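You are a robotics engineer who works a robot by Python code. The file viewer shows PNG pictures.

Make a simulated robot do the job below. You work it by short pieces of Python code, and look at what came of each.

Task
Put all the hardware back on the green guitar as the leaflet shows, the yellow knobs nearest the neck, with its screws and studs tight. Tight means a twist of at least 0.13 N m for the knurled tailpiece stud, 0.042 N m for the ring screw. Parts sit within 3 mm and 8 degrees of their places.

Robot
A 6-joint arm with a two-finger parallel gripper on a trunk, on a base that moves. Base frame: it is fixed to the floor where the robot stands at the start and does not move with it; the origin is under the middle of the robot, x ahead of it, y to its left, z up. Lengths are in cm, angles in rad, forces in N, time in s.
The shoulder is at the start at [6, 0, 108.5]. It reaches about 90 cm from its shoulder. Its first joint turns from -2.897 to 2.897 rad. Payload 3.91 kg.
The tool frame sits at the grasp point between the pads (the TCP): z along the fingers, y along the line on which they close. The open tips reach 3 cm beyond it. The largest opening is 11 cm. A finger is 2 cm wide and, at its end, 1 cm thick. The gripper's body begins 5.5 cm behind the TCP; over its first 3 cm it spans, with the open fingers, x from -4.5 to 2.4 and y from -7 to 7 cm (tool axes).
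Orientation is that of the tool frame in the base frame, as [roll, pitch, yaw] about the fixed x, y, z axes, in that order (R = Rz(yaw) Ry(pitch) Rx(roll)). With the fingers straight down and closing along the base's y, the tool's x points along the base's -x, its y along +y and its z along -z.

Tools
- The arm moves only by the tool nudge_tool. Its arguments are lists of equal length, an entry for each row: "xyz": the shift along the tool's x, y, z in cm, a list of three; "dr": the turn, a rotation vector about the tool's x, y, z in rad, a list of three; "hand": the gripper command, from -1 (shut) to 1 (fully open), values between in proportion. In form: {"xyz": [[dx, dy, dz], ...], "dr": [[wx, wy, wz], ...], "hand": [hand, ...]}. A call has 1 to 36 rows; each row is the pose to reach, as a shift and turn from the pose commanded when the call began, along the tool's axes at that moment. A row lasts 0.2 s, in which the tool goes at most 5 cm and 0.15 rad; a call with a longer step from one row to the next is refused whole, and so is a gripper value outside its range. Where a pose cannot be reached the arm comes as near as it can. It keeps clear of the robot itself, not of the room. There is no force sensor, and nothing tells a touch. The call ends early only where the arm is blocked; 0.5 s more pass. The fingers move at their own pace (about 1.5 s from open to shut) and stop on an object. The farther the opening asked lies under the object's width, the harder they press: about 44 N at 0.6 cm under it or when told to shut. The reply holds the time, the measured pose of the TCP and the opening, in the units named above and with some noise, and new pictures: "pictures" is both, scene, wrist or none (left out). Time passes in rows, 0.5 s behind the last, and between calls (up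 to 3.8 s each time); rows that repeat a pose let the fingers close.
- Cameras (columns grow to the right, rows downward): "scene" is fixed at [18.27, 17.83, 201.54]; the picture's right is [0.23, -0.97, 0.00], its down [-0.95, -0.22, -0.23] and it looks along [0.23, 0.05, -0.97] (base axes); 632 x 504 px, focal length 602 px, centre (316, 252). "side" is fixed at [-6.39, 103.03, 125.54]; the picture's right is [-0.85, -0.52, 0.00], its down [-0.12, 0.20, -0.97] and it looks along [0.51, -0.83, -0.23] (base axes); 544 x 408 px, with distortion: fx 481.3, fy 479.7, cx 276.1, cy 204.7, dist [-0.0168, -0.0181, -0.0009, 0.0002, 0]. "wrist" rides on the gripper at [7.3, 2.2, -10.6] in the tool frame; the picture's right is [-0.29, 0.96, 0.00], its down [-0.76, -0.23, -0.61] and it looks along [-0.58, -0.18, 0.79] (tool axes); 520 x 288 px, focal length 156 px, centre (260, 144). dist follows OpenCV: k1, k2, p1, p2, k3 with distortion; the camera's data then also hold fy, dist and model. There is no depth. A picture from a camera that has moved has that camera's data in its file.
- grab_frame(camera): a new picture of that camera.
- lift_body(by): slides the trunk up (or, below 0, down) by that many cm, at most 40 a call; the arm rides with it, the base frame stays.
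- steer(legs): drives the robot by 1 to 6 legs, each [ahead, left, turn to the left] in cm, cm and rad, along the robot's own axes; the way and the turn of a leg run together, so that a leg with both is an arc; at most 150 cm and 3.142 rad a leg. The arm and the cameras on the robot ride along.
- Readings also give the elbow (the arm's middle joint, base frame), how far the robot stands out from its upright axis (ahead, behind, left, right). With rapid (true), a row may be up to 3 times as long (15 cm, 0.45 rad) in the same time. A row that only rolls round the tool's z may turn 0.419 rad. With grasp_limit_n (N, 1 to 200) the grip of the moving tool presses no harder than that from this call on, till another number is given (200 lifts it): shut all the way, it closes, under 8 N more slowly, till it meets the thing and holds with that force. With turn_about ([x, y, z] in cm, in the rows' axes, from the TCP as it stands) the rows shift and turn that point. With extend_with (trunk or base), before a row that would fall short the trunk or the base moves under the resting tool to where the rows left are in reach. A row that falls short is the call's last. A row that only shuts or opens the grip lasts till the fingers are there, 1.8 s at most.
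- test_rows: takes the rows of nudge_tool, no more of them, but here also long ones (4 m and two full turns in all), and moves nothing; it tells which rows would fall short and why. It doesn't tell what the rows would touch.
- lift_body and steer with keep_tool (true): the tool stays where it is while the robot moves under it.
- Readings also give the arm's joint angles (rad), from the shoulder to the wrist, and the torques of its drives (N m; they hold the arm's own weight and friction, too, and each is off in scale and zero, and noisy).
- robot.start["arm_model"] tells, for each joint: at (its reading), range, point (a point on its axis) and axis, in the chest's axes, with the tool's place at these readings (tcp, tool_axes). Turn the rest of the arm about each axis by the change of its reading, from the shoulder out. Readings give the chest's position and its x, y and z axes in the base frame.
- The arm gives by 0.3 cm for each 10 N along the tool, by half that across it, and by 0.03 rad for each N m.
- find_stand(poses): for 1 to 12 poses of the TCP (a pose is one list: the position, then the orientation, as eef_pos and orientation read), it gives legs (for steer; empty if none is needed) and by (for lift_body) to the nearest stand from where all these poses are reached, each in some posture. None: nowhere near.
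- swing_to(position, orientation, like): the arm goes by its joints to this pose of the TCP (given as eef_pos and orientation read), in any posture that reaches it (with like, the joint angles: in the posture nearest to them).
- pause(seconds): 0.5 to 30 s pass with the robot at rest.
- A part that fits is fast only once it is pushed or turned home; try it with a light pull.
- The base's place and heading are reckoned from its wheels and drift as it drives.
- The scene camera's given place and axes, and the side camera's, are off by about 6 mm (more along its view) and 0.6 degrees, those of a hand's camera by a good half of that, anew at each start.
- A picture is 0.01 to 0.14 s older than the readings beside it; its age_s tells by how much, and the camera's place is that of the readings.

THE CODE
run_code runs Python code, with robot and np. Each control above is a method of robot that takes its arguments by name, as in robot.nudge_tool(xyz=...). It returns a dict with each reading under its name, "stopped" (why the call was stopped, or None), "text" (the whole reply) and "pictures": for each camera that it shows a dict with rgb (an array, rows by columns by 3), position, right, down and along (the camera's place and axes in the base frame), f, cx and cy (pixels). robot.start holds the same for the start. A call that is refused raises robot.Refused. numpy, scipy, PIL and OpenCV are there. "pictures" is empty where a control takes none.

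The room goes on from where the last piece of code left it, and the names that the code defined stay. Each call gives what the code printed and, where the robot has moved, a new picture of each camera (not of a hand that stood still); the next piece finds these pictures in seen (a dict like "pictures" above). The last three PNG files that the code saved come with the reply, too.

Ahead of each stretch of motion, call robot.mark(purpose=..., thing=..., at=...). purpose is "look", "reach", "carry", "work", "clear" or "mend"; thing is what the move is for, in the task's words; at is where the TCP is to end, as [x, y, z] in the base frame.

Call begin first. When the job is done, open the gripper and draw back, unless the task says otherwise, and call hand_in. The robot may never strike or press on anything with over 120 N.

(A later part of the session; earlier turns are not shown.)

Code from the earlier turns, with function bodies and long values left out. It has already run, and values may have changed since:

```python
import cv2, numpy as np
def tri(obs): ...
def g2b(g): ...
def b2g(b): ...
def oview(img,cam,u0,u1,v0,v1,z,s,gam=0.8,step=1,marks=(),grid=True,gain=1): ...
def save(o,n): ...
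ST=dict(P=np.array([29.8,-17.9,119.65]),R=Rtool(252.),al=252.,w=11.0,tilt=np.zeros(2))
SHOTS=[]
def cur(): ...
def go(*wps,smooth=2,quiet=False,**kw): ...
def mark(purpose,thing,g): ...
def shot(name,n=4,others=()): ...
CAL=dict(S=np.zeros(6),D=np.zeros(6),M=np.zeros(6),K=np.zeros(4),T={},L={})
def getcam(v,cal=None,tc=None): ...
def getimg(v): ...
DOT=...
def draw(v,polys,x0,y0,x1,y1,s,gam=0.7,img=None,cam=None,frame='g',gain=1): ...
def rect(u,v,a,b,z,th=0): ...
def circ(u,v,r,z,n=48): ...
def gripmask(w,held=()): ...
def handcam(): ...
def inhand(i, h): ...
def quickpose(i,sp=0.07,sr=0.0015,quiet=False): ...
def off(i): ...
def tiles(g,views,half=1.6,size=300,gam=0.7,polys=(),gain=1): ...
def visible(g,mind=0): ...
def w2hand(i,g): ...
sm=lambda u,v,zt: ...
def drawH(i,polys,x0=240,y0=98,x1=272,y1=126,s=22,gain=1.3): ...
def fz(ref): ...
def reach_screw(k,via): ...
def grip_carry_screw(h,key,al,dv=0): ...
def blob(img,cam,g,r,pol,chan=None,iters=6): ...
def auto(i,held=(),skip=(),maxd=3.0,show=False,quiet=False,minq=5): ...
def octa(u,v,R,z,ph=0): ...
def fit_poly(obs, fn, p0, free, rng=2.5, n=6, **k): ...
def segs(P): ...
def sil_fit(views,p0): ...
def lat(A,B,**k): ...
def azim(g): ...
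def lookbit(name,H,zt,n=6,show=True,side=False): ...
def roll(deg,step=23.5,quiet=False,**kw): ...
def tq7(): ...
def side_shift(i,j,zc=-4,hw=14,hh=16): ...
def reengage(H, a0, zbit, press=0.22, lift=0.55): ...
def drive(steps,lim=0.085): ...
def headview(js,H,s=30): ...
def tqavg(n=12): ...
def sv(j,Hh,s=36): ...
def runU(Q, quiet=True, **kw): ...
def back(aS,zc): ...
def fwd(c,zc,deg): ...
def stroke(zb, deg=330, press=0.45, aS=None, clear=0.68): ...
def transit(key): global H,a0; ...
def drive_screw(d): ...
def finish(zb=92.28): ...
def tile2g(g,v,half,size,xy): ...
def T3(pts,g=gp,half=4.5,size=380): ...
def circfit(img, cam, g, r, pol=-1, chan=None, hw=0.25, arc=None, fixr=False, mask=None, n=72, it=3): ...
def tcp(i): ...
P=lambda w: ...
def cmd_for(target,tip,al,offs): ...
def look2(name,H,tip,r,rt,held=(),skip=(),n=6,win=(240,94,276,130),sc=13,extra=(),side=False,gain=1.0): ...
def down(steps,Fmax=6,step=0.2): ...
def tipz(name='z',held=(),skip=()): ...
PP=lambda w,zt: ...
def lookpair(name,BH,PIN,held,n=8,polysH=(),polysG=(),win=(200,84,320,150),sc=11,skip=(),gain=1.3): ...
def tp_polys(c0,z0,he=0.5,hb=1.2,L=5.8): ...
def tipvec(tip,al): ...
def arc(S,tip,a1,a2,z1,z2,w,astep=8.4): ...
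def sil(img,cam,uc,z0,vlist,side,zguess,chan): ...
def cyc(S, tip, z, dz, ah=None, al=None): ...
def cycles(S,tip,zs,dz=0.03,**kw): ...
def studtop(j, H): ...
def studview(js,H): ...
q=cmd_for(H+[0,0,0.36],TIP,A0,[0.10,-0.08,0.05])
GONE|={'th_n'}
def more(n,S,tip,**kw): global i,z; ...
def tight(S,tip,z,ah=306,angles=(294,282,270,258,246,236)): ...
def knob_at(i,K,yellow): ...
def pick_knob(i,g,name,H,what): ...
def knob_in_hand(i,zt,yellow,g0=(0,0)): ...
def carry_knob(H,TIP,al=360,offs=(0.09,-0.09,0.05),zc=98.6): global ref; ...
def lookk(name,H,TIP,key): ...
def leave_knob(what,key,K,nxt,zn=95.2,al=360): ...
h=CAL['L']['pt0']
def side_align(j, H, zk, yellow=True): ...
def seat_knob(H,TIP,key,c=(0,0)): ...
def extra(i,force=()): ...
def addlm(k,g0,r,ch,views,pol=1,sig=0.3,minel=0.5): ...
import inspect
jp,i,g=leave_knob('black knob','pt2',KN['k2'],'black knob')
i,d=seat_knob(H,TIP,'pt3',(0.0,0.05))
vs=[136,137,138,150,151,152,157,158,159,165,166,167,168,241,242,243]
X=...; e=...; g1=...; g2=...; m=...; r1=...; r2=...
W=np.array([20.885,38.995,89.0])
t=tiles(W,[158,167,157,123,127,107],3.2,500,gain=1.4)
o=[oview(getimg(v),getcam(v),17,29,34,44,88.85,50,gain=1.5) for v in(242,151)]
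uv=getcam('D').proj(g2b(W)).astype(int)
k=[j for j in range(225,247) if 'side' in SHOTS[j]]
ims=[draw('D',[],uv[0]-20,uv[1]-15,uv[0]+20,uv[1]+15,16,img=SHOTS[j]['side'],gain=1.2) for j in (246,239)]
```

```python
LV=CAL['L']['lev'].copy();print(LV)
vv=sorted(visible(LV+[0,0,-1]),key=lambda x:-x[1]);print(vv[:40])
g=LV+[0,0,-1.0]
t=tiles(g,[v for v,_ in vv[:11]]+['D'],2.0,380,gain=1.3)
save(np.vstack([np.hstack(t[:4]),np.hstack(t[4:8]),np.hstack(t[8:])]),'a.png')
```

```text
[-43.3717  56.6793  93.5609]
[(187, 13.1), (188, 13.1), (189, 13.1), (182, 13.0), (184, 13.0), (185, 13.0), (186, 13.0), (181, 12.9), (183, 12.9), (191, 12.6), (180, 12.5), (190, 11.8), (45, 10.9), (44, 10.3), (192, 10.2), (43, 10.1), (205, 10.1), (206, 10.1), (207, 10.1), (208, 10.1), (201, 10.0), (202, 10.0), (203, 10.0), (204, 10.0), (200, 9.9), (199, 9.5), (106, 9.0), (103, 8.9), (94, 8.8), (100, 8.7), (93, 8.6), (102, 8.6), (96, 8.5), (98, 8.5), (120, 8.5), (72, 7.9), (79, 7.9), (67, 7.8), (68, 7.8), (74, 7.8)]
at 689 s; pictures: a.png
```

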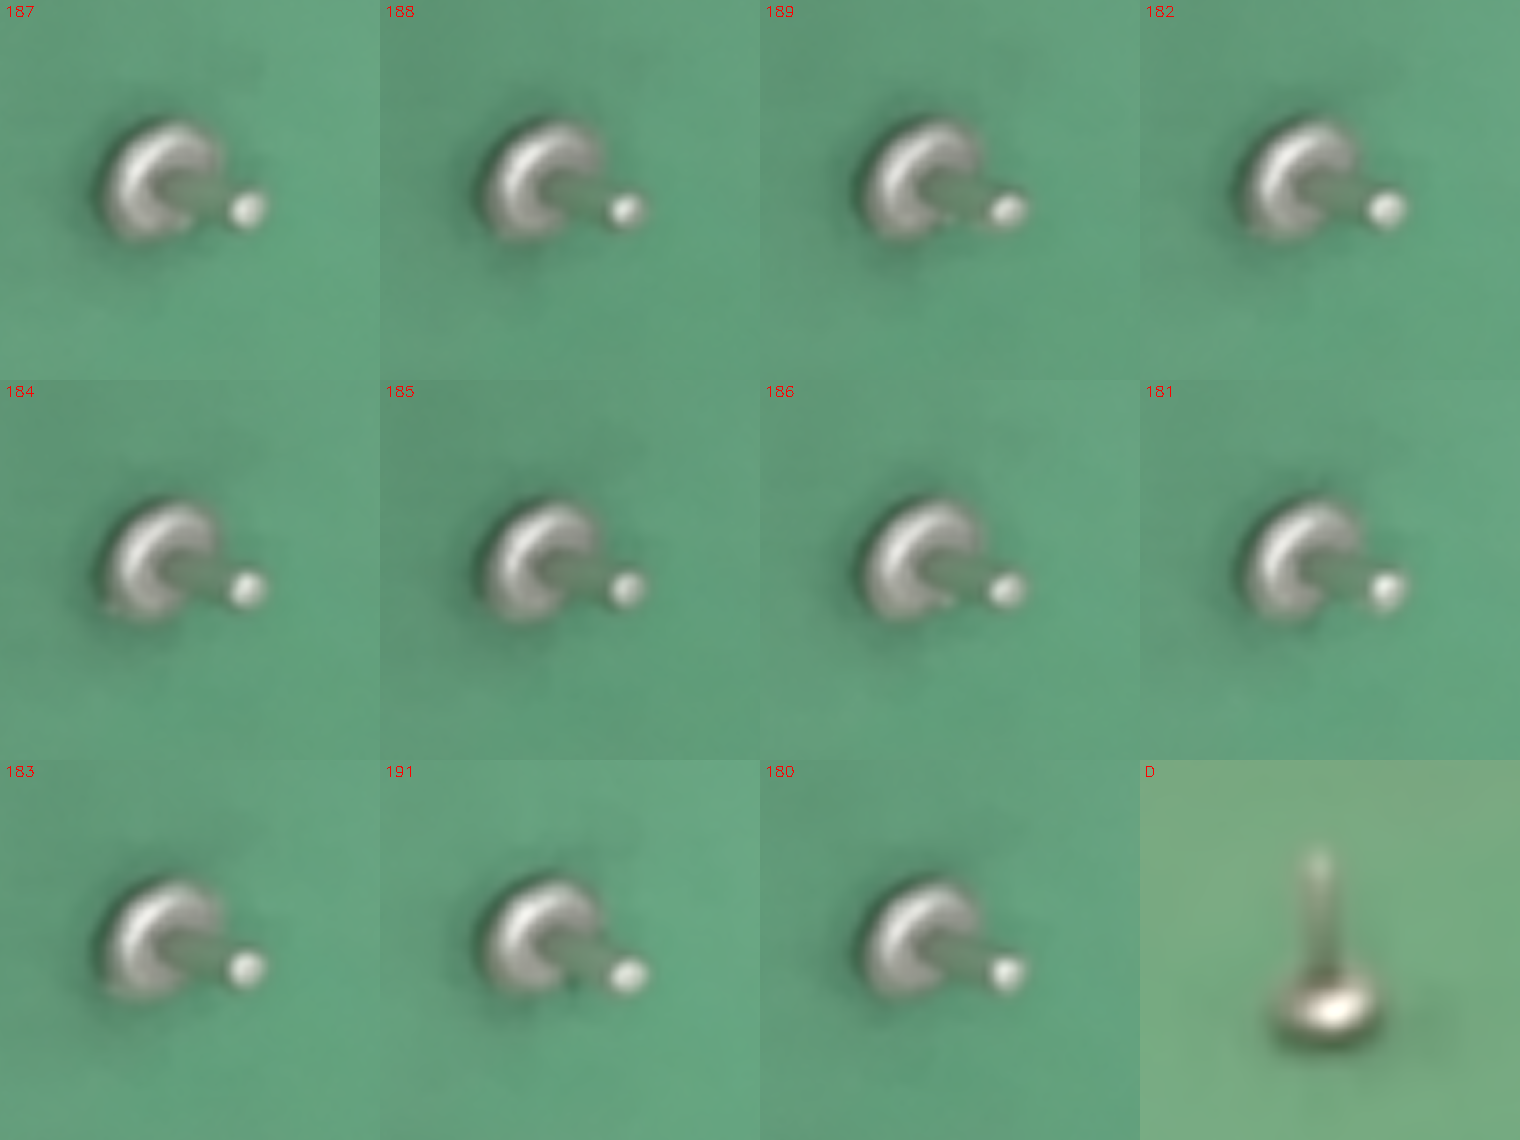

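```python
PL=[circ(LV[0],LV[1],0.58,91.6),circ(LV[0],LV[1],0.58,92.0),circ(LV[0],LV[1],0.17,93.56),circ(LV[0],LV[1],0.17,92.1)]
t=tiles(g,[187,45,205,106,120,72,1,'D'],1.6,400,gain=1.3,polys=PL)
save(np.vstack([np.hstack(t[:4]),np.hstack(t[4:8])]),'a.png')
TP=np.array([25.55,36.9,88.8])
vv=sorted(visible(TP),key=lambda x:-x[1]);print(vv[:30])
t=tiles(TP,[v for v,_ in vv[:11]]+['D'],1.6,380,gain=1.3)
save(np.vstack([np.hstack(t[:4]),np.hstack(t[4:8]),np.hstack(t[8:])]),'b.png')
```

```text
[(151, 13.4), (150, 12.1), (175, 11.2), (159, 10.6), (152, 10.5), (174, 10.3), (165, 10.0), (176, 9.0), (168, 8.9), (79, 5.6), (67, 5.5), (68, 5.5), (72, 5.5), (74, 5.5), (75, 5.5), (78, 5.5), (66, 5.4), (71, 5.4), (94, 4.9), (98, 4.9), (102, 4.9), (103, 4.9), (1, 4.8), (91, 4.8), (93, 4.8), (96, 4.8), (100, 4.8), (90, 4.7), (190, 4.5), (192, 4.1)]
at 689 s; pictures: a.png, b.png
```

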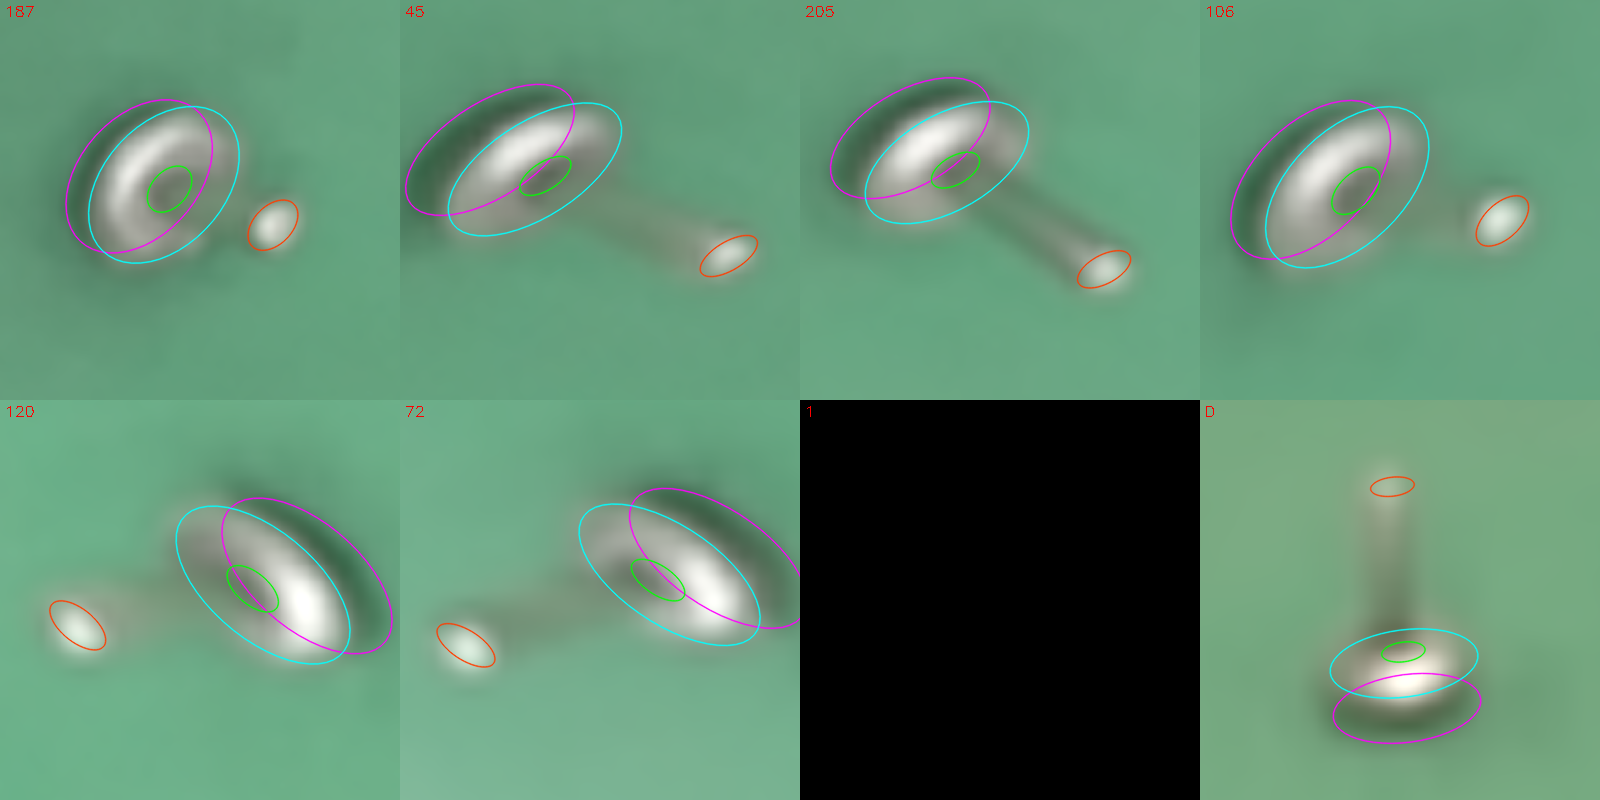

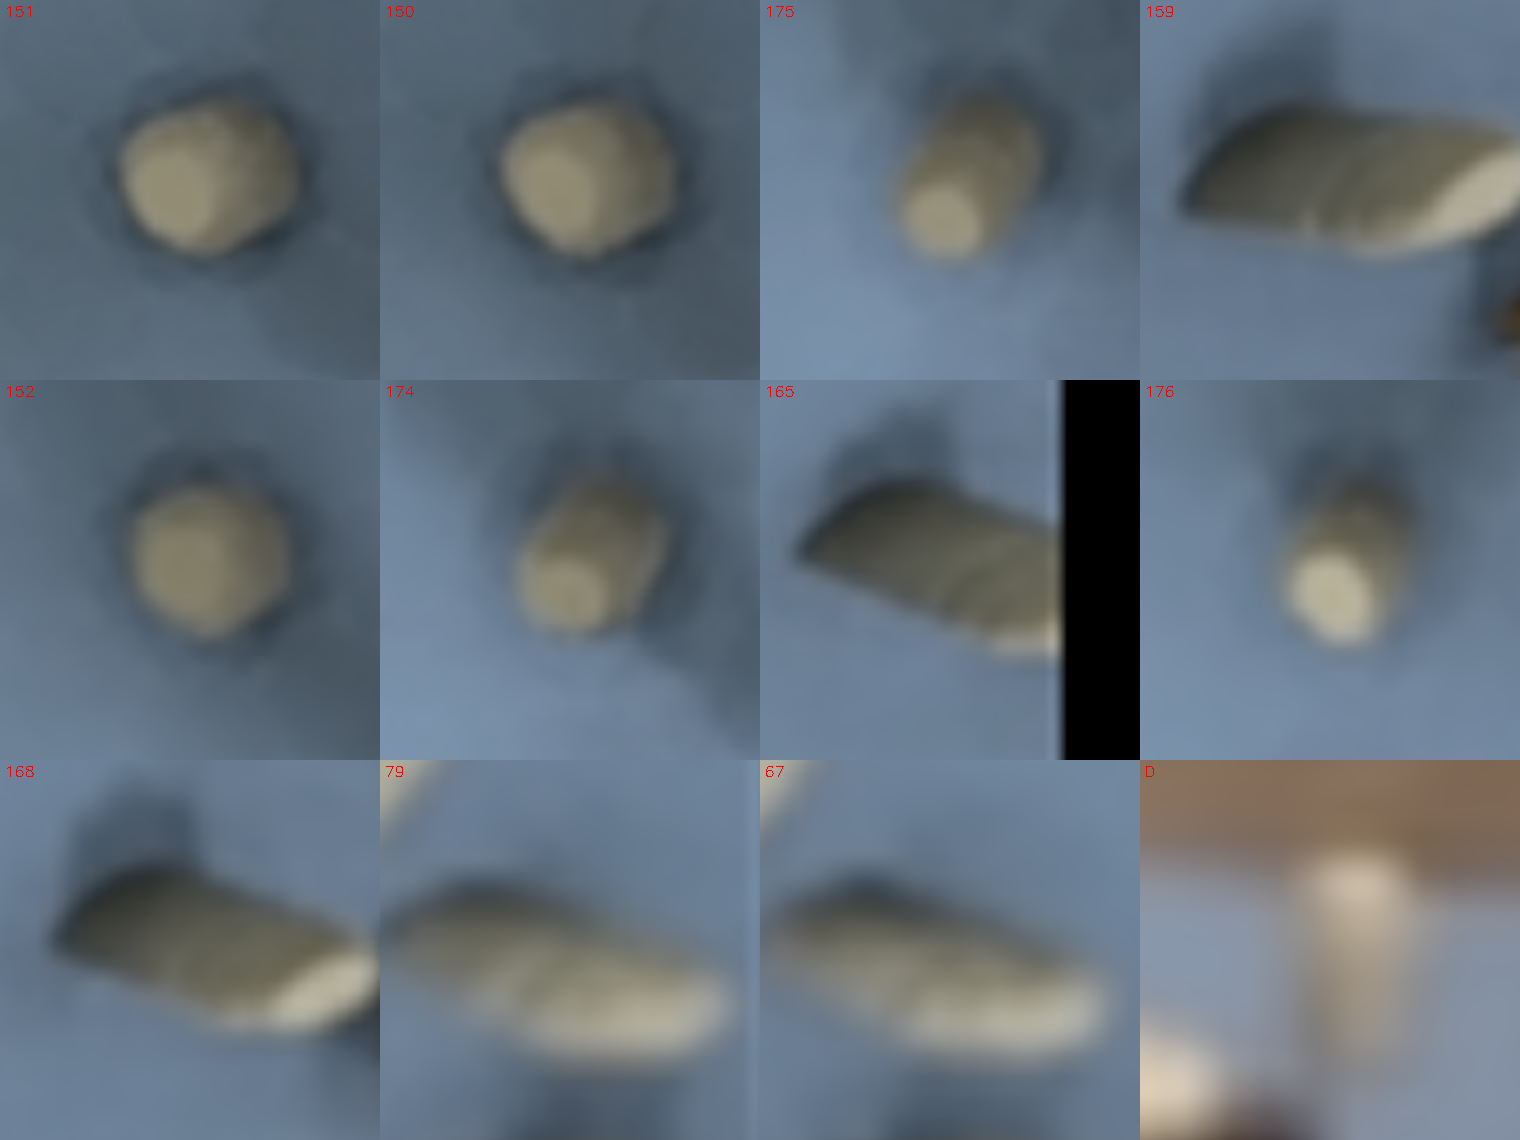

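```python
print(azim(W[:2]) if callable(azim) else azim, azim(LV[:2]))
q=cur();mark('clear','black knob',[q[0],q[1],98])
go(dict(z=95.2,step=0.6),dict(w=3.5),dict(n=1),dict(z=98.2,w=3.9,step=1.6),smooth=1,quiet=True)
GONE.add('pt3');s=shot('pt3z',8,('side',));jp=len(SHOTS)-1;HELD=();auto(jp,quiet=True);quickpose(jp,quiet=True)
mark('reach','cream washer',W+[0,0,2.7]);e=(W[:2]-q[:2])/np.linalg.norm(W[:2]-q[:2])
go(dict(p=np.r_[q[:2]+3*e,98.8]),dict(p=np.r_[W[:2]-4.5*e,97.0],w=4.7,al=270),dict(p=(W[0]-0.1,W[1]+0.08,94.0),n=2),dict(z=92.5,n=1))
s=shot('wa',8,('side','scene'));i=len(SHOTS)-1;auto(i);quickpose(i,quiet=True)
m=gripmask(4.8)
g1,r1=circfit(getimg(i),getcam(i),W,1.72,pol=-1,chan=[0.7,0.3,0],mask=m);g2,r2=circfit(getimg(i),getcam(i),W,0.61,pol=1,chan=[0.5,0.5,0],mask=m)
print(g1,r1,g2,r2,'tips',inhand(i,[0,0,-3]).round(3),'off',off(i).round(2))
h=CAL['L']['pt3']
save(np.hstack(tiles(W,[i],3.6,500,polys=[circ(W[0],W[1],1.72,89.0),circ(W[0],W[1],0.61,89.0)],gain=1.3)+tiles(h,[jp],2.3,500,polys=[circ(h[0],h[1],1.35,93.4),circ(h[0],h[1],1.35,92.0)],gain=1.5)),'a.png')
```

```text
Traceback (most recent call last):
  File "code218", line 1, in <module>
    print(azim(W[:2]) if callable(azim) else azim, azim(LV[:2]))
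          ~~~~^^^^^^^
  File "code88", line 4, in azim
    def azim(g): b=g2b(g);return np.degrees(np.arctan2(b[1],b[0]-6))
                   ~~~^^^
  File "code7", line 5, in g2b
    def g2b(g): return np.asarray(g,float)@GM.T
                       ~~~~~~~~~~~~~~~~~~~^~~~~
ValueError: matmul: Input operand 1 has a mismatch in its core dimension 0, with gufunc signature (n?,k),(k,m?)->(n?,m?) (size 3 is different from 2)
at 689 s; pictures: none, as the robot has not moved
```

```python
print(azim(W), azim(LV))
assert azim(W)+80<270 and azim(LV)+80<270
q=cur();mark('clear','black knob',[q[0],q[1],98])
go(dict(z=95.2,step=0.6),dict(w=3.5),dict(n=1),dict(z=98.2,w=3.9,step=1.6),smooth=1,quiet=True)
GONE.add('pt3');s=shot('pt3z',8,('side',));jp=len(SHOTS)-1;HELD=();auto(jp,quiet=True);quickpose(jp,quiet=True)
mark('reach','cream washer',W+[0,0,2.7]);e=(W[:2]-q[:2])/np.linalg.norm(W[:2]-q[:2])
go(dict(p=np.r_[q[:2]+3*e,98.8]),dict(p=np.r_[W[:2]-4.5*e,97.0],w=4.7,al=270),dict(p=(W[0]-0.1,W[1]+0.08,94.0),n=2),dict(z=92.5,n=1))
s=shot('wa',8,('side','scene'));i=len(SHOTS)-1;auto(i);quickpose(i,quiet=True)
m=gripmask(4.8)
g1,r1=circfit(getimg(i),getcam(i),W,1.72,pol=-1,chan=[0.7,0.3,0],mask=m);g2,r2=circfit(getimg(i),getcam(i),W,0.61,pol=1,chan=[0.5,0.5,0],mask=m)
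print(g1,r1,g2,r2,'tips',inhand(i,[0,0,-3]).round(3),'off',off(i).round(2))
h=CAL['L']['pt3']
save(np.hstack(tiles(W,[i],3.6,500,polys=[circ(W[0],W[1],1.72,89.0),circ(W[0],W[1],0.61,89.0)],gain=1.3)+tiles(h,[jp],2.3,500,polys=[circ(h[0],h[1],1.35,93.4),circ(h[0],h[1],1.35,92.0)],gain=1.5)),'a.png')
```

```text
-11.756305939962687 59.58107745658948
t695.2 g [20.92 38.96 92.56] err [ 0.14 -0.11  0.06] rot [-4.  1.  1.] al 270.0 w 4.70 tq [0.86, -14.2, -0.4, -3.8, 0.09, 0.03, 0.03] ch 108.49 
shot 248 d3
[20.9112 38.9906 89.    ] 1.7312286739242548 [20.9101 38.9944 89.    ] 0.5993418166356617 tips [20.922 39.096 89.602] off [0.14 0.03 0.1 ]
at 695 s; pictures: scene, wrist, side, a.png
```

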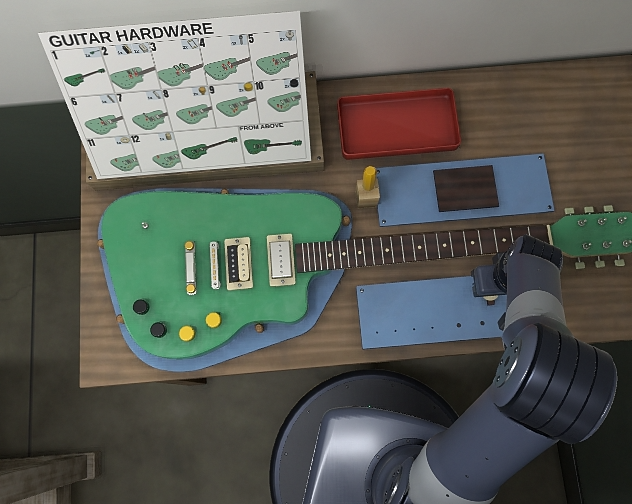

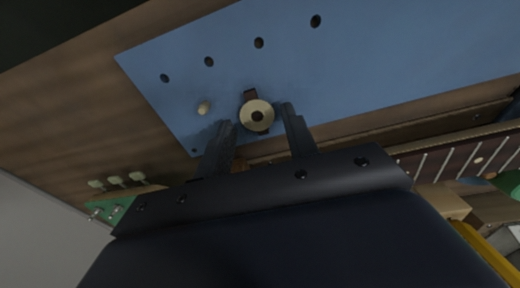

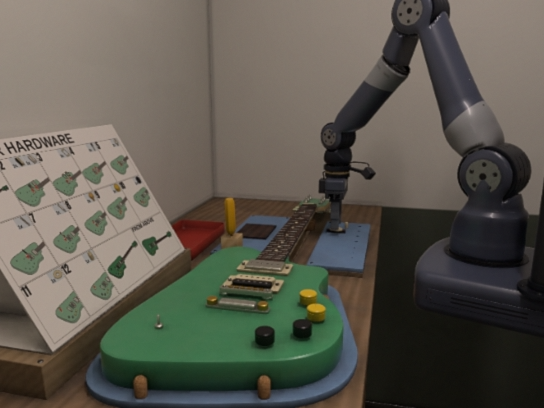

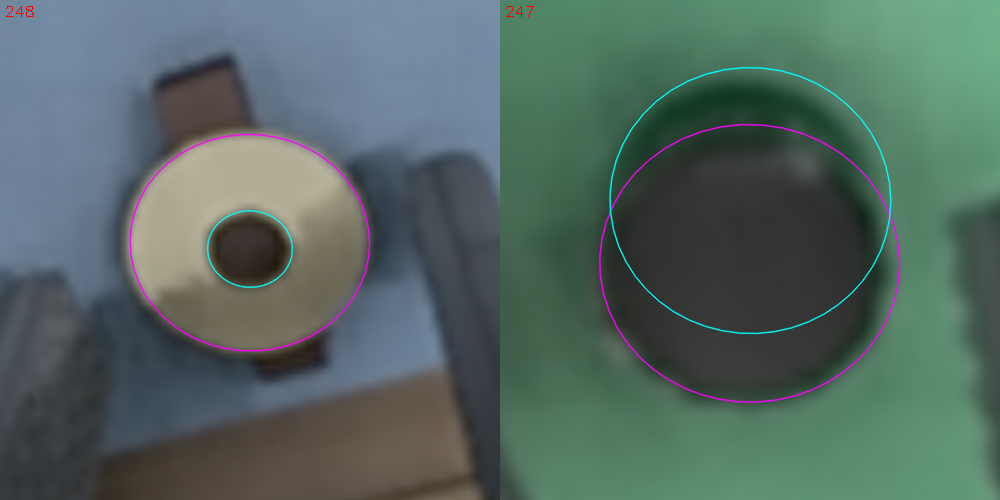

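```python
print({k:CAL['L'][k].round(2) for k in CAL['L'] if k[0]=='d'}, {k:DOT[k] for k in DOT if k[0]=='d'},GONE)
o=oview(getimg(i),getcam(i),12,32,30,42,87.98,50,gain=1.4);save(o,'a.png')
gb=np.array([20.9,36.5,88.75])
PL=[rect(20.9,39.0,1.2,5.0,88.78),rect(20.9,39.0,1.2,5.0,87.98)]
t=tiles(gb,[248,137,151,242,167,'D'],1.6,480,gain=1.6,polys=PL)
save(np.vstack([np.hstack(t[:3]),np.hstack(t[3:])]),'b.png')
```

```text
{'d0': array([-8.8 , 47.89, 92.31]), 'd1': array([-6.15, 47.89, 92.32]), 'd2': array([-3.18, 47.9 , 92.32]), 'd3': array([ 1.96, 47.93, 92.31]), 'd4': array([ 8.09, 47.95, 92.32]), 'd5': array([12.8 , 47.97, 92.32]), 'd6': array([18.09, 48.  , 92.32]), 'd7': array([24.03, 48.02, 92.32])} {'d0': (0.33, 1), 'd1': (0.33, 1), 'd2': (0.33, 1), 'd3': (0.33, 1), 'd4': (0.33, 1), 'd5': (0.33, 1), 'd6': (0.33, 1), 'd7': (0.33, 1)} {'qb1', 'sh_nn', 'sh_bf', 'th_f', 'qb2', 'pt0', 'th_n', 'pt1', 'r2f', 'qc2', 'cp0', 'cp4', 'zb3', 'rb_n', 'zb5', 'zb2', 'pt3', 'r2n', 'sh_nf', 'zc2', 'cp3', 'rb_f', 'r1n', 'zb1', 'qc3', 'bh_f', 'qb5', 'qc5', 'qb4', 'sh_bn', 'zb4', 'cp2', 'zb0', 'zc3', 'zc4', 'qb0', 'qb3', 'cp5', 'qc1', 'qc0', 'qc4', 'zc1', 'pt2', 'zc0', 'zc5', 'bh_n', 'r1f', 'cp1'}
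at 695 s; pictures: a.png, b.png
```

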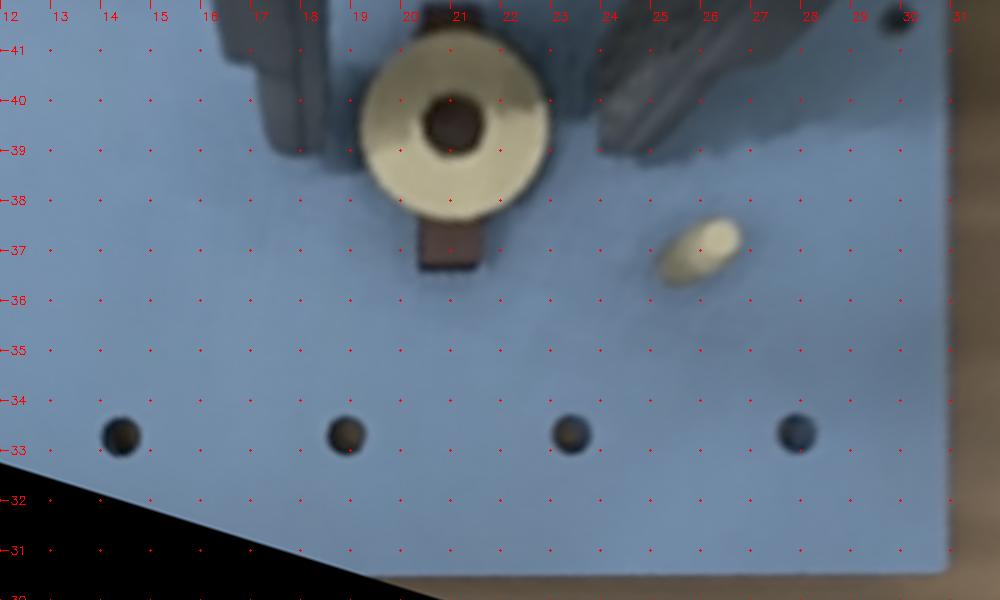

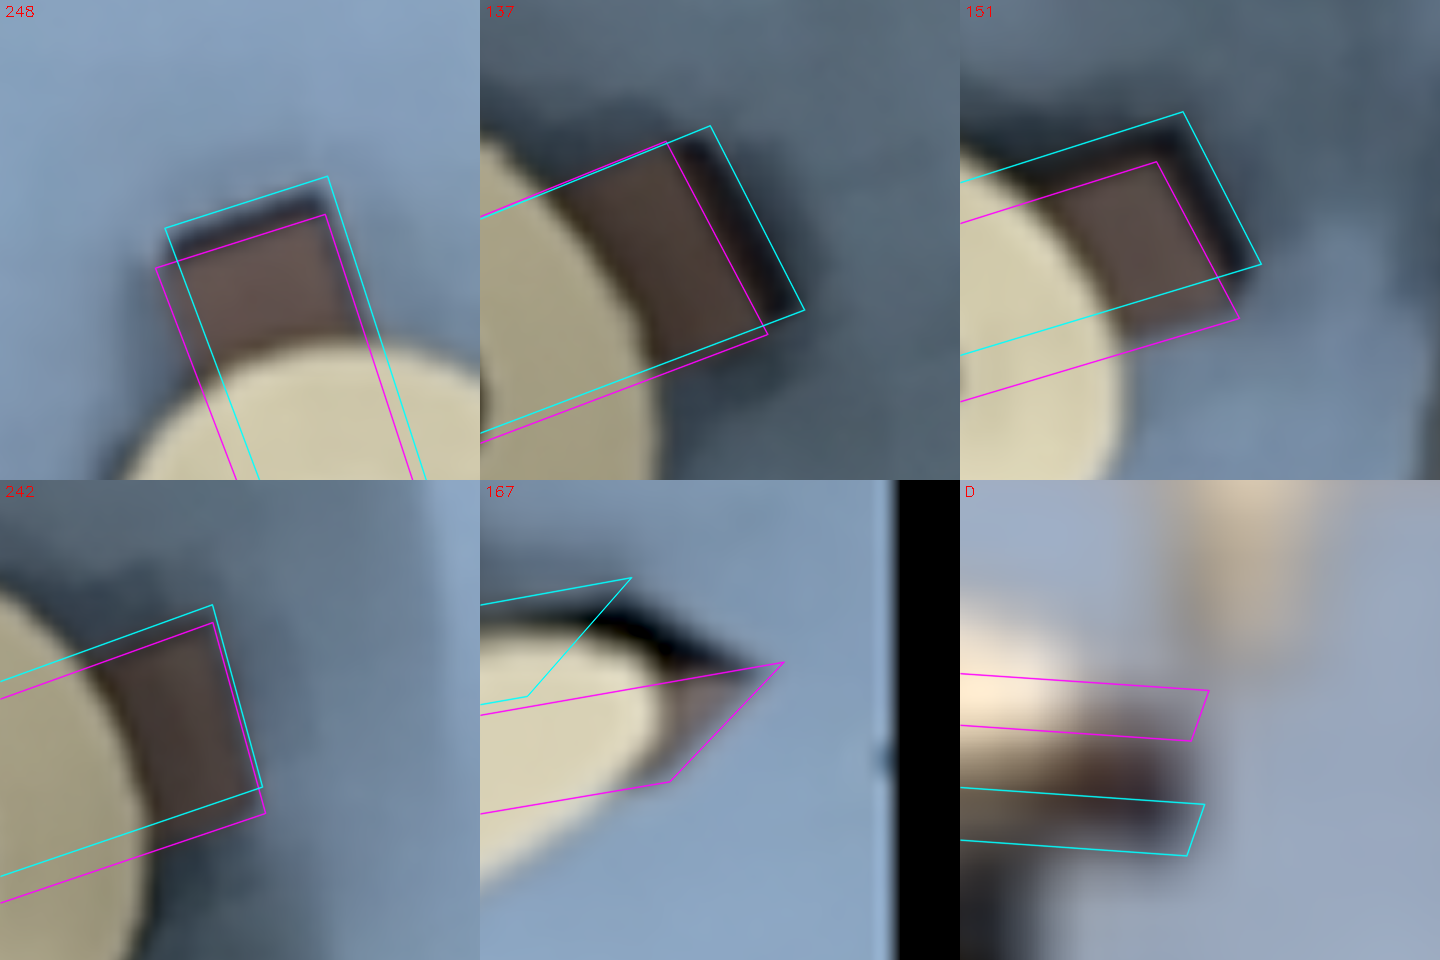

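```python
go(dict(d=(-0.01,-0.07,-0.93),w=4.2,step=0.5))
s=shot('wb',8,('side',));i=len(SHOTS)-1;auto(i);quickpose(i,quiet=True)
m=gripmask(4.3)
g1,r1=circfit(getimg(i),getcam(i),W,1.72,pol=-1,chan=[0.7,0.3,0],mask=m);g2,r2=circfit(getimg(i),getcam(i),W,0.61,pol=1,chan=[0.5,0.5,0],mask=m)
print(g1,r1,g2,r2,'tips',inhand(i,[0,0,-3]).round(3),'off',off(i).round(2))
hw_=w2hand(i,g1);print(hw_)
fl=[[(x,sy*2.1,-3) for x in(-1,1)] for sy in(1,-1)]
save(np.hstack([drawH(i,[circ(hw_[0],hw_[1],1.72,hw_[2])]+fl,222,88,292,140,11,gain=1.5),drawH(i,[],222,88,292,140,11,gain=1.5)]),'a.png')
```

```text
t696.5 g [20.73 38.76 91.68] err [-0.04 -0.24  0.11] rot [-2.  1.  1.] al 270.0 w 4.21 tq [0.59, -14.13, -0.39, -3.99, -0.01, 0.12, 0.05] ch 108.49 
shot 249 
[20.8091 38.9647 89.    ] 1.7289334677100612 [20.8112 38.9787 89.    ] 0.5980297233720604 tips [20.724 38.93  88.686] off [-0.05 -0.07  0.12]
[ 0.0343 -0.0841 -2.6854]
at 696 s; pictures: scene, wrist, side, a.png
```

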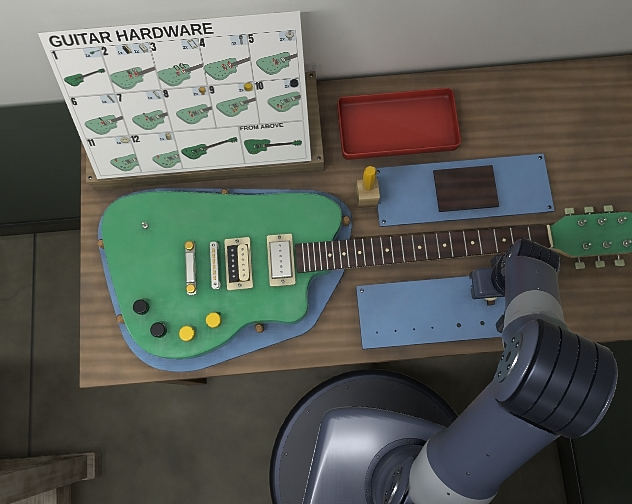

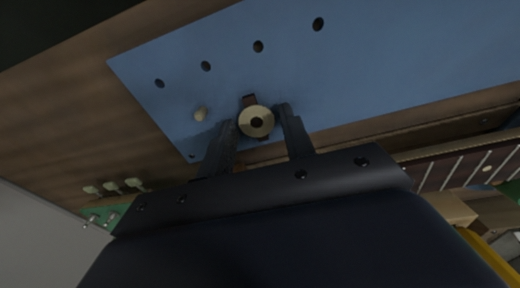

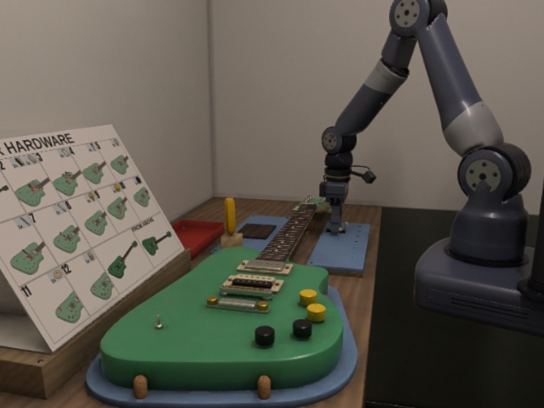

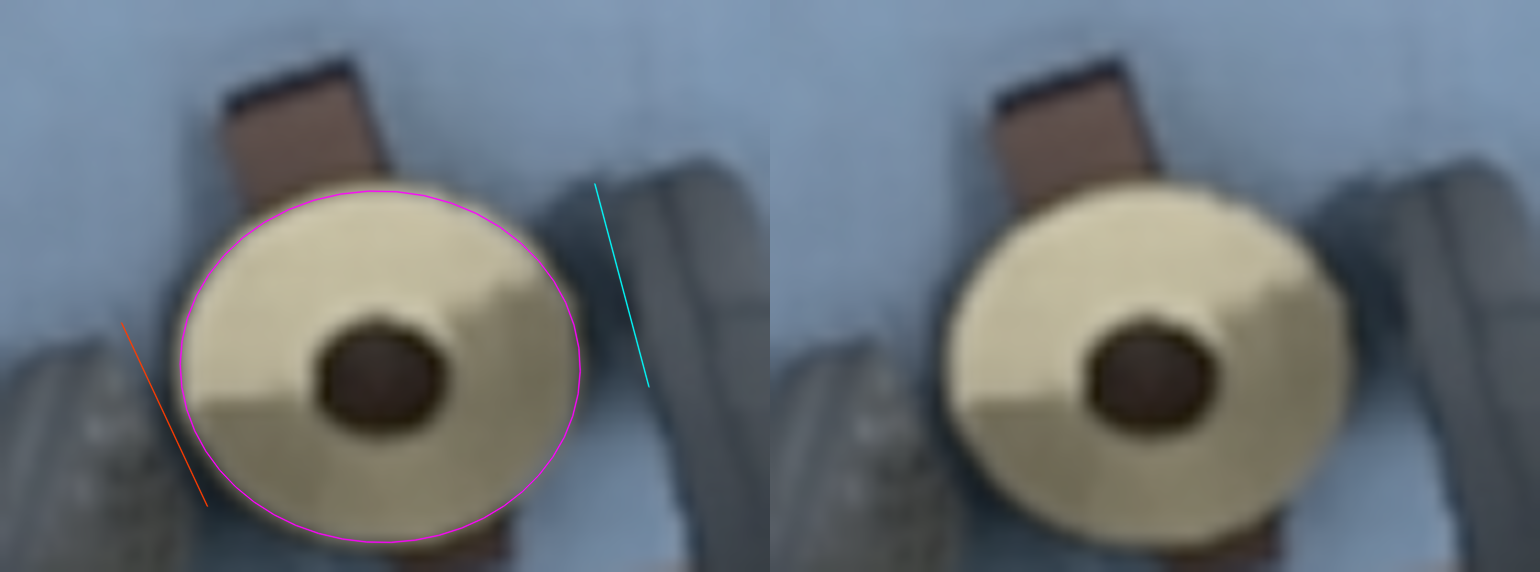

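```python
go(dict(d=(0.05,0.0,-0.09)),dict(w=0),smooth=1,grasp_limit_n=20)
s=shot('wc',8,('side',));i=len(SHOTS)-1;auto(i);quickpose(i,quiet=True)
m=gripmask(3.5)
g1,r1=circfit(getimg(i),getcam(i),W,1.72,pol=-1,chan=[0.7,0.3,0],mask=m);g2,r2=circfit(getimg(i),getcam(i),W,0.61,pol=1,chan=[0.5,0.5,0],mask=m)
print(g1,r1,g2,r2,'tips',inhand(i,[0,0,-3]).round(3),'off',off(i).round(2))
hw_=w2hand(i,g1);print(hw_)
fl=[[(x,sy*1.72,-3) for x in(-1,1)] for sy in(1,-1)]
save(np.hstack([drawH(i,[circ(hw_[0],hw_[1],1.72,hw_[2])]+fl,222,88,292,140,11,gain=1.5),drawH(i,[],222,88,292,140,11,gain=1.5)]),'a.png')
```

```text
t697.7 g [20.96 38.99 91.59] err [ 0.13 -0.01  0.11] rot [-4.  1.  1.] al 270.0 w 3.28 tq [1.07, -13.82, -0.31, -3.59, 0.04, 0.05, 0.03] ch 108.49 
shot 250 
[20.8257 39.0229 89.    ] 1.7443854063052067 [20.8382 39.0241 89.    ] 0.5888484165080343 tips [20.833 39.004 88.597] off [0.01 0.01 0.12]
[ 0.0177  0.0078 -2.5972]
at 698 s; pictures: scene, wrist, side, a.png
```

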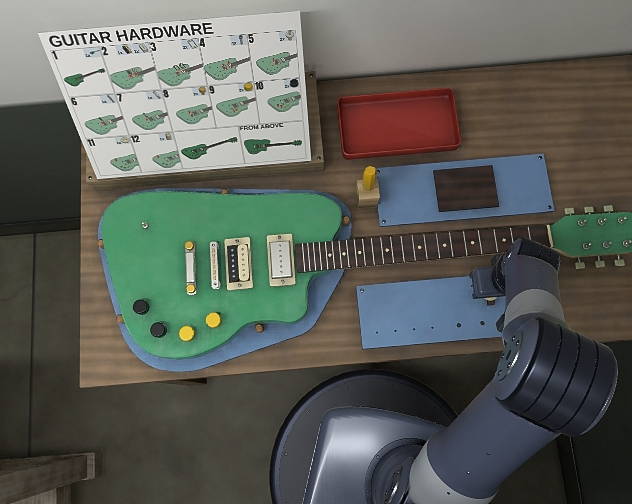

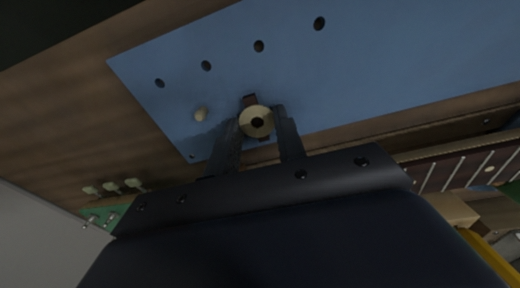

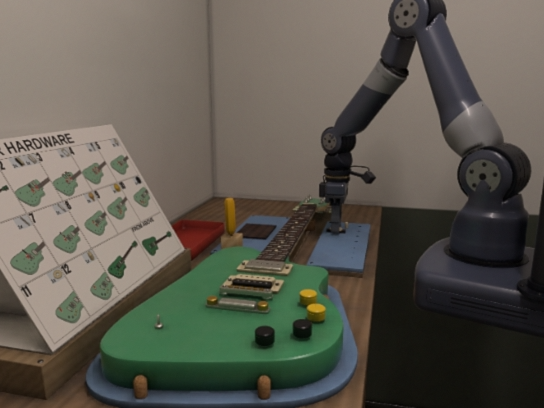

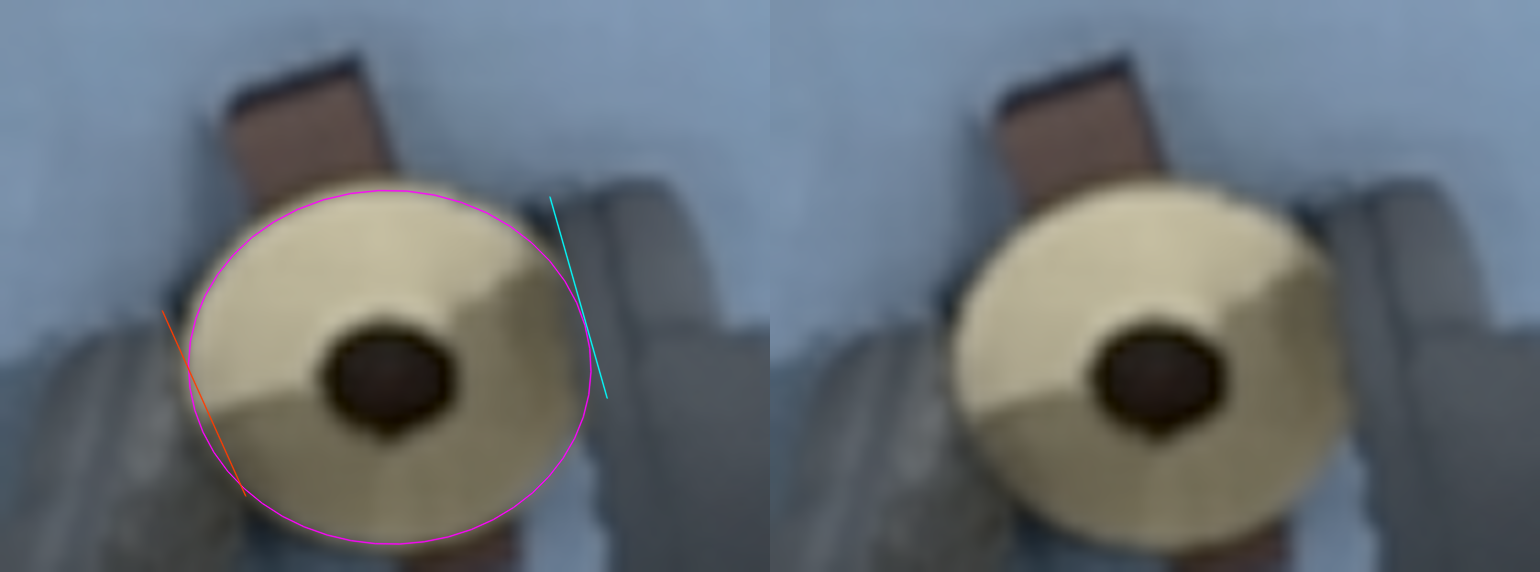

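```python
mark('carry','cream washer',[LV[0],LV[1],94.6])
go(dict(d=(0,0,0.5),step=0.3),dict(d=(-0.3,0,3.8),step=1.5))
s=shot('wd',16,('side',));j=len(SHOTS)-1
m=gripmask(3.5)
def washer_in_hand(j):
    a,ra=circfit(getimg(j),handcam(),[0,0,-2.6],1.72,pol=-1,chan=[0.7,0.3,0],mask=m);sa=circfit.sg
    b,rb=circfit(getimg(j),handcam(),[0,0,-2.6],0.61,pol=1,chan=[0.5,0.5,0],mask=m)
    print(a.round(3),round(ra,3),round(sa,3),b.round(3),round(rb,3),round(circfit.sg,3));return a,b
washer_in_hand(250);a,b=washer_in_hand(j)
save(np.hstack([drawH(j,[circ(a[0],a[1],1.72,a[2]),circ(b[0],b[1],0.61,b[2])],222,88,292,140,11,gain=1.5),drawH(j,[],222,88,292,140,11,gain=1.5)]),'a.png')
```

```text
t699.3 g [20.73 38.85 95.92] err [ 0.2  -0.16  0.14] rot [-4.  1.  1.] al 270.0 w 3.28 tq [1.11, -12.4, -0.35, -4.77, 0.11, 0.13, -0.01] ch 108.49 
[ 0.021  0.009 -2.6  ] 1.749 0.014 [ 0.02  -0.006 -2.6  ] 0.589 0.023
[ 0.018  0.034 -2.6  ] 1.755 0.019 [ 0.093 -0.024 -2.6  ] 0.663 0.017
at 699 s; pictures: scene, wrist, side, a.png
```

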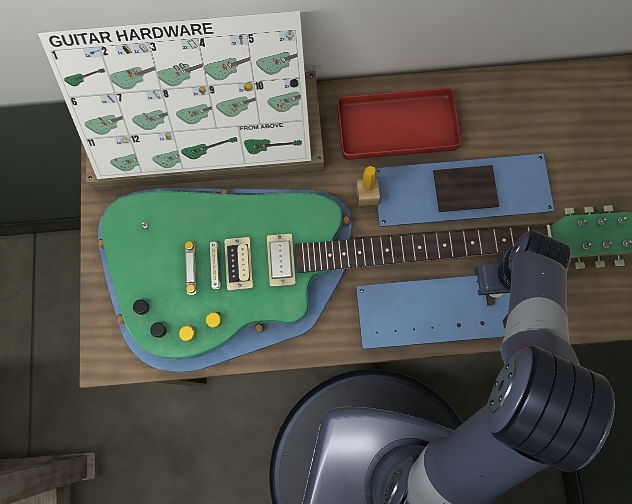

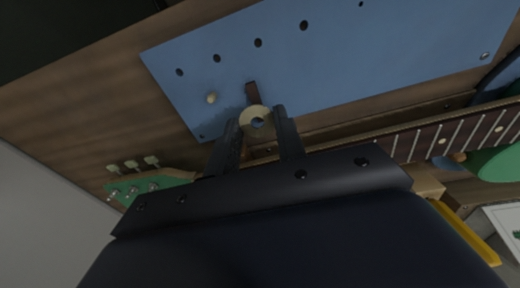

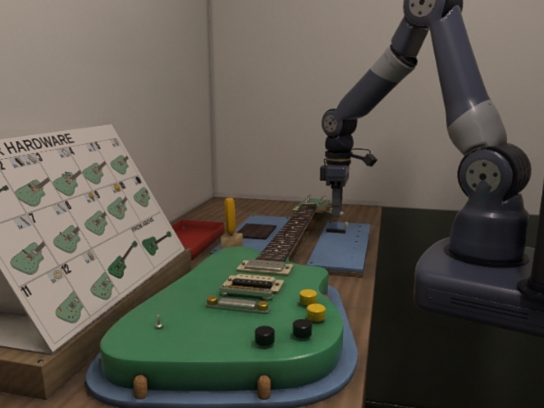

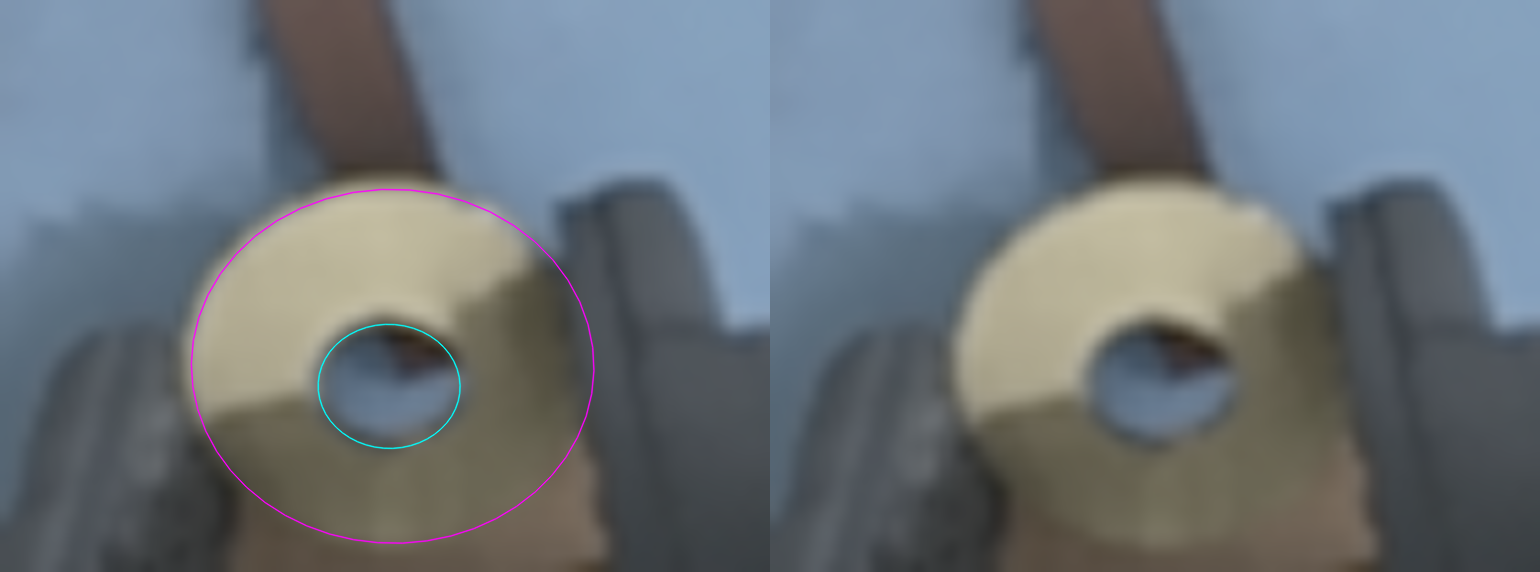

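```python
TIP=np.array([0.02,0.0,-2.8]);HELD=(np.r_[circ(0,0,1.8,-2.6),circ(0,0,1.8,-2.8)]*[-1,1,-1],)
H=np.array([LV[0],LV[1],93.7])
q=cmd_for(H+[0,0,0.3],TIP,270,(0.06,-0.05,0.13));p=cur()[:3];e=(q[:2]-p[:2])/np.linalg.norm(q[:2]-p[:2]);print(q)
go(dict(p=np.r_[p[:2]+3*e,98.5]),dict(p=np.r_[q[:2]-2.5*e,99.0]),dict(p=q+[0,0,0.9],n=2),dict(p=q,n=1))
ref=ST['r']['joint torques'][1]
def lookw(name):
    s=shot(name,8,('side',));i=len(SHOTS)-1
    auto(i,HELD,skip=('lev',));quickpose(i,quiet=True);t=inhand(i,TIP);d=np.array([LV[0],LV[1],91.6])-t
    print('off',off(i).round(2),'tip',t.round(3),'to go',d.round(3),'F %.1f'%fz(ref))
    hh=w2hand(i,LV);hc=w2hand(i,[LV[0],LV[1],92.0])
    im0=drawH(i,[circ(hh[0],hh[1],0.17,hh[2]),circ(hc[0],hc[1],0.58,hc[2]),circ(*TIP[:2],0.62,TIP[2]+0.2)],234,92,280,140,10,gain=1.5)
    im3=drawH(i,[],234,92,280,140,10,gain=1.5)
    uv=getcam('D').proj(g2b(LV-[0,0,0.7])).astype(int)
    im1=draw('D',[circ(LV[0],LV[1],0.58,91.6),circ(t[0],t[1],1.7,t[2])],uv[0]-20,uv[1]-20,uv[0]+20,uv[1]+20,12,img=s['side'],gain=1.4)
    save(np.hstack([im0,im3,im1]),'a.png');return i,d
i,d=lookw('we')
```

```text
[-43.4317  56.7093  96.67  ]
t704.2 g [-43.44  56.5   96.87] err [-0.01 -0.21  0.2 ] rot [-4. -1.  1.] al 270.0 w 3.28 tq [1.25, -24.81, -0.28, -6.66, 0.11, -0.05, -0.02] ch 108.43 
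shot 252 np5 wb0 wb1 wb2 wb3 wb4 wb5 sa0 sa1 sa2 sa3 sa4 sa5 su_f
off [ 0.1  -0.09  0.23] tip [-43.338  56.624  94.099] to go [-0.034  0.055 -2.499] F 0.0
at 704 s; pictures: scene, wrist, side, a.png
```

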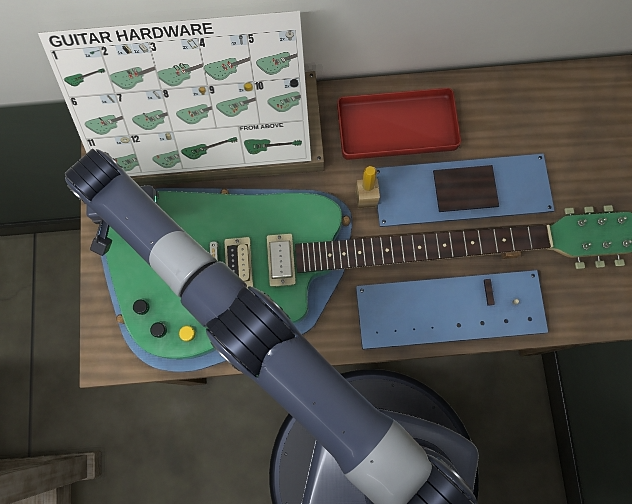

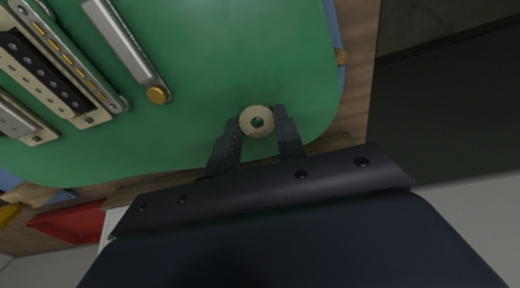

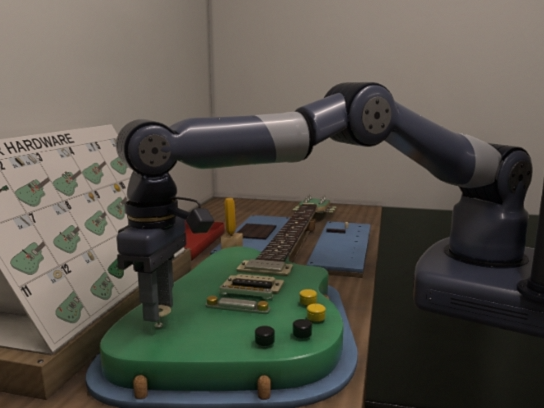

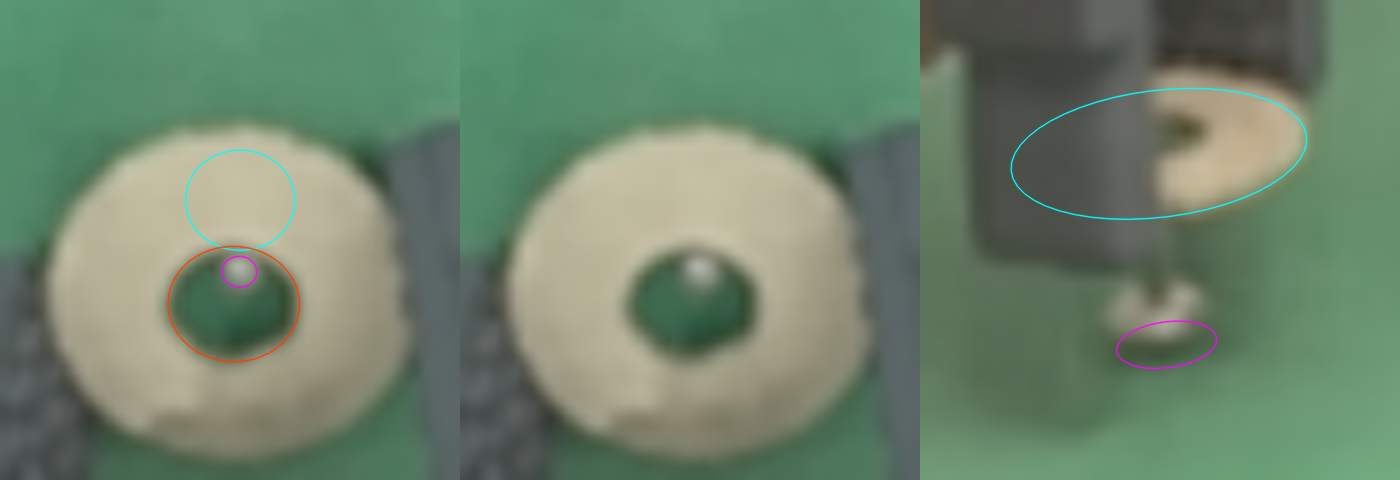

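```python
go(dict(d=(-0.02,0.04,-0.6),step=0.6),dict(d=(0,0,-1.2),step=0.6),smooth=1,quiet=True)
i,d=lookw('wf')
```

```text
shot 253 wb2 wb3 wb4 wb5 sa1 sa2 sa3 sa4 sa5 su_f
off [ 0.21 -0.06  0.19] tip [-43.245  56.694  92.255] to go [-0.127 -0.015 -0.655] F -0.9
at 705 s; pictures: scene, wrist, side, a.png
```

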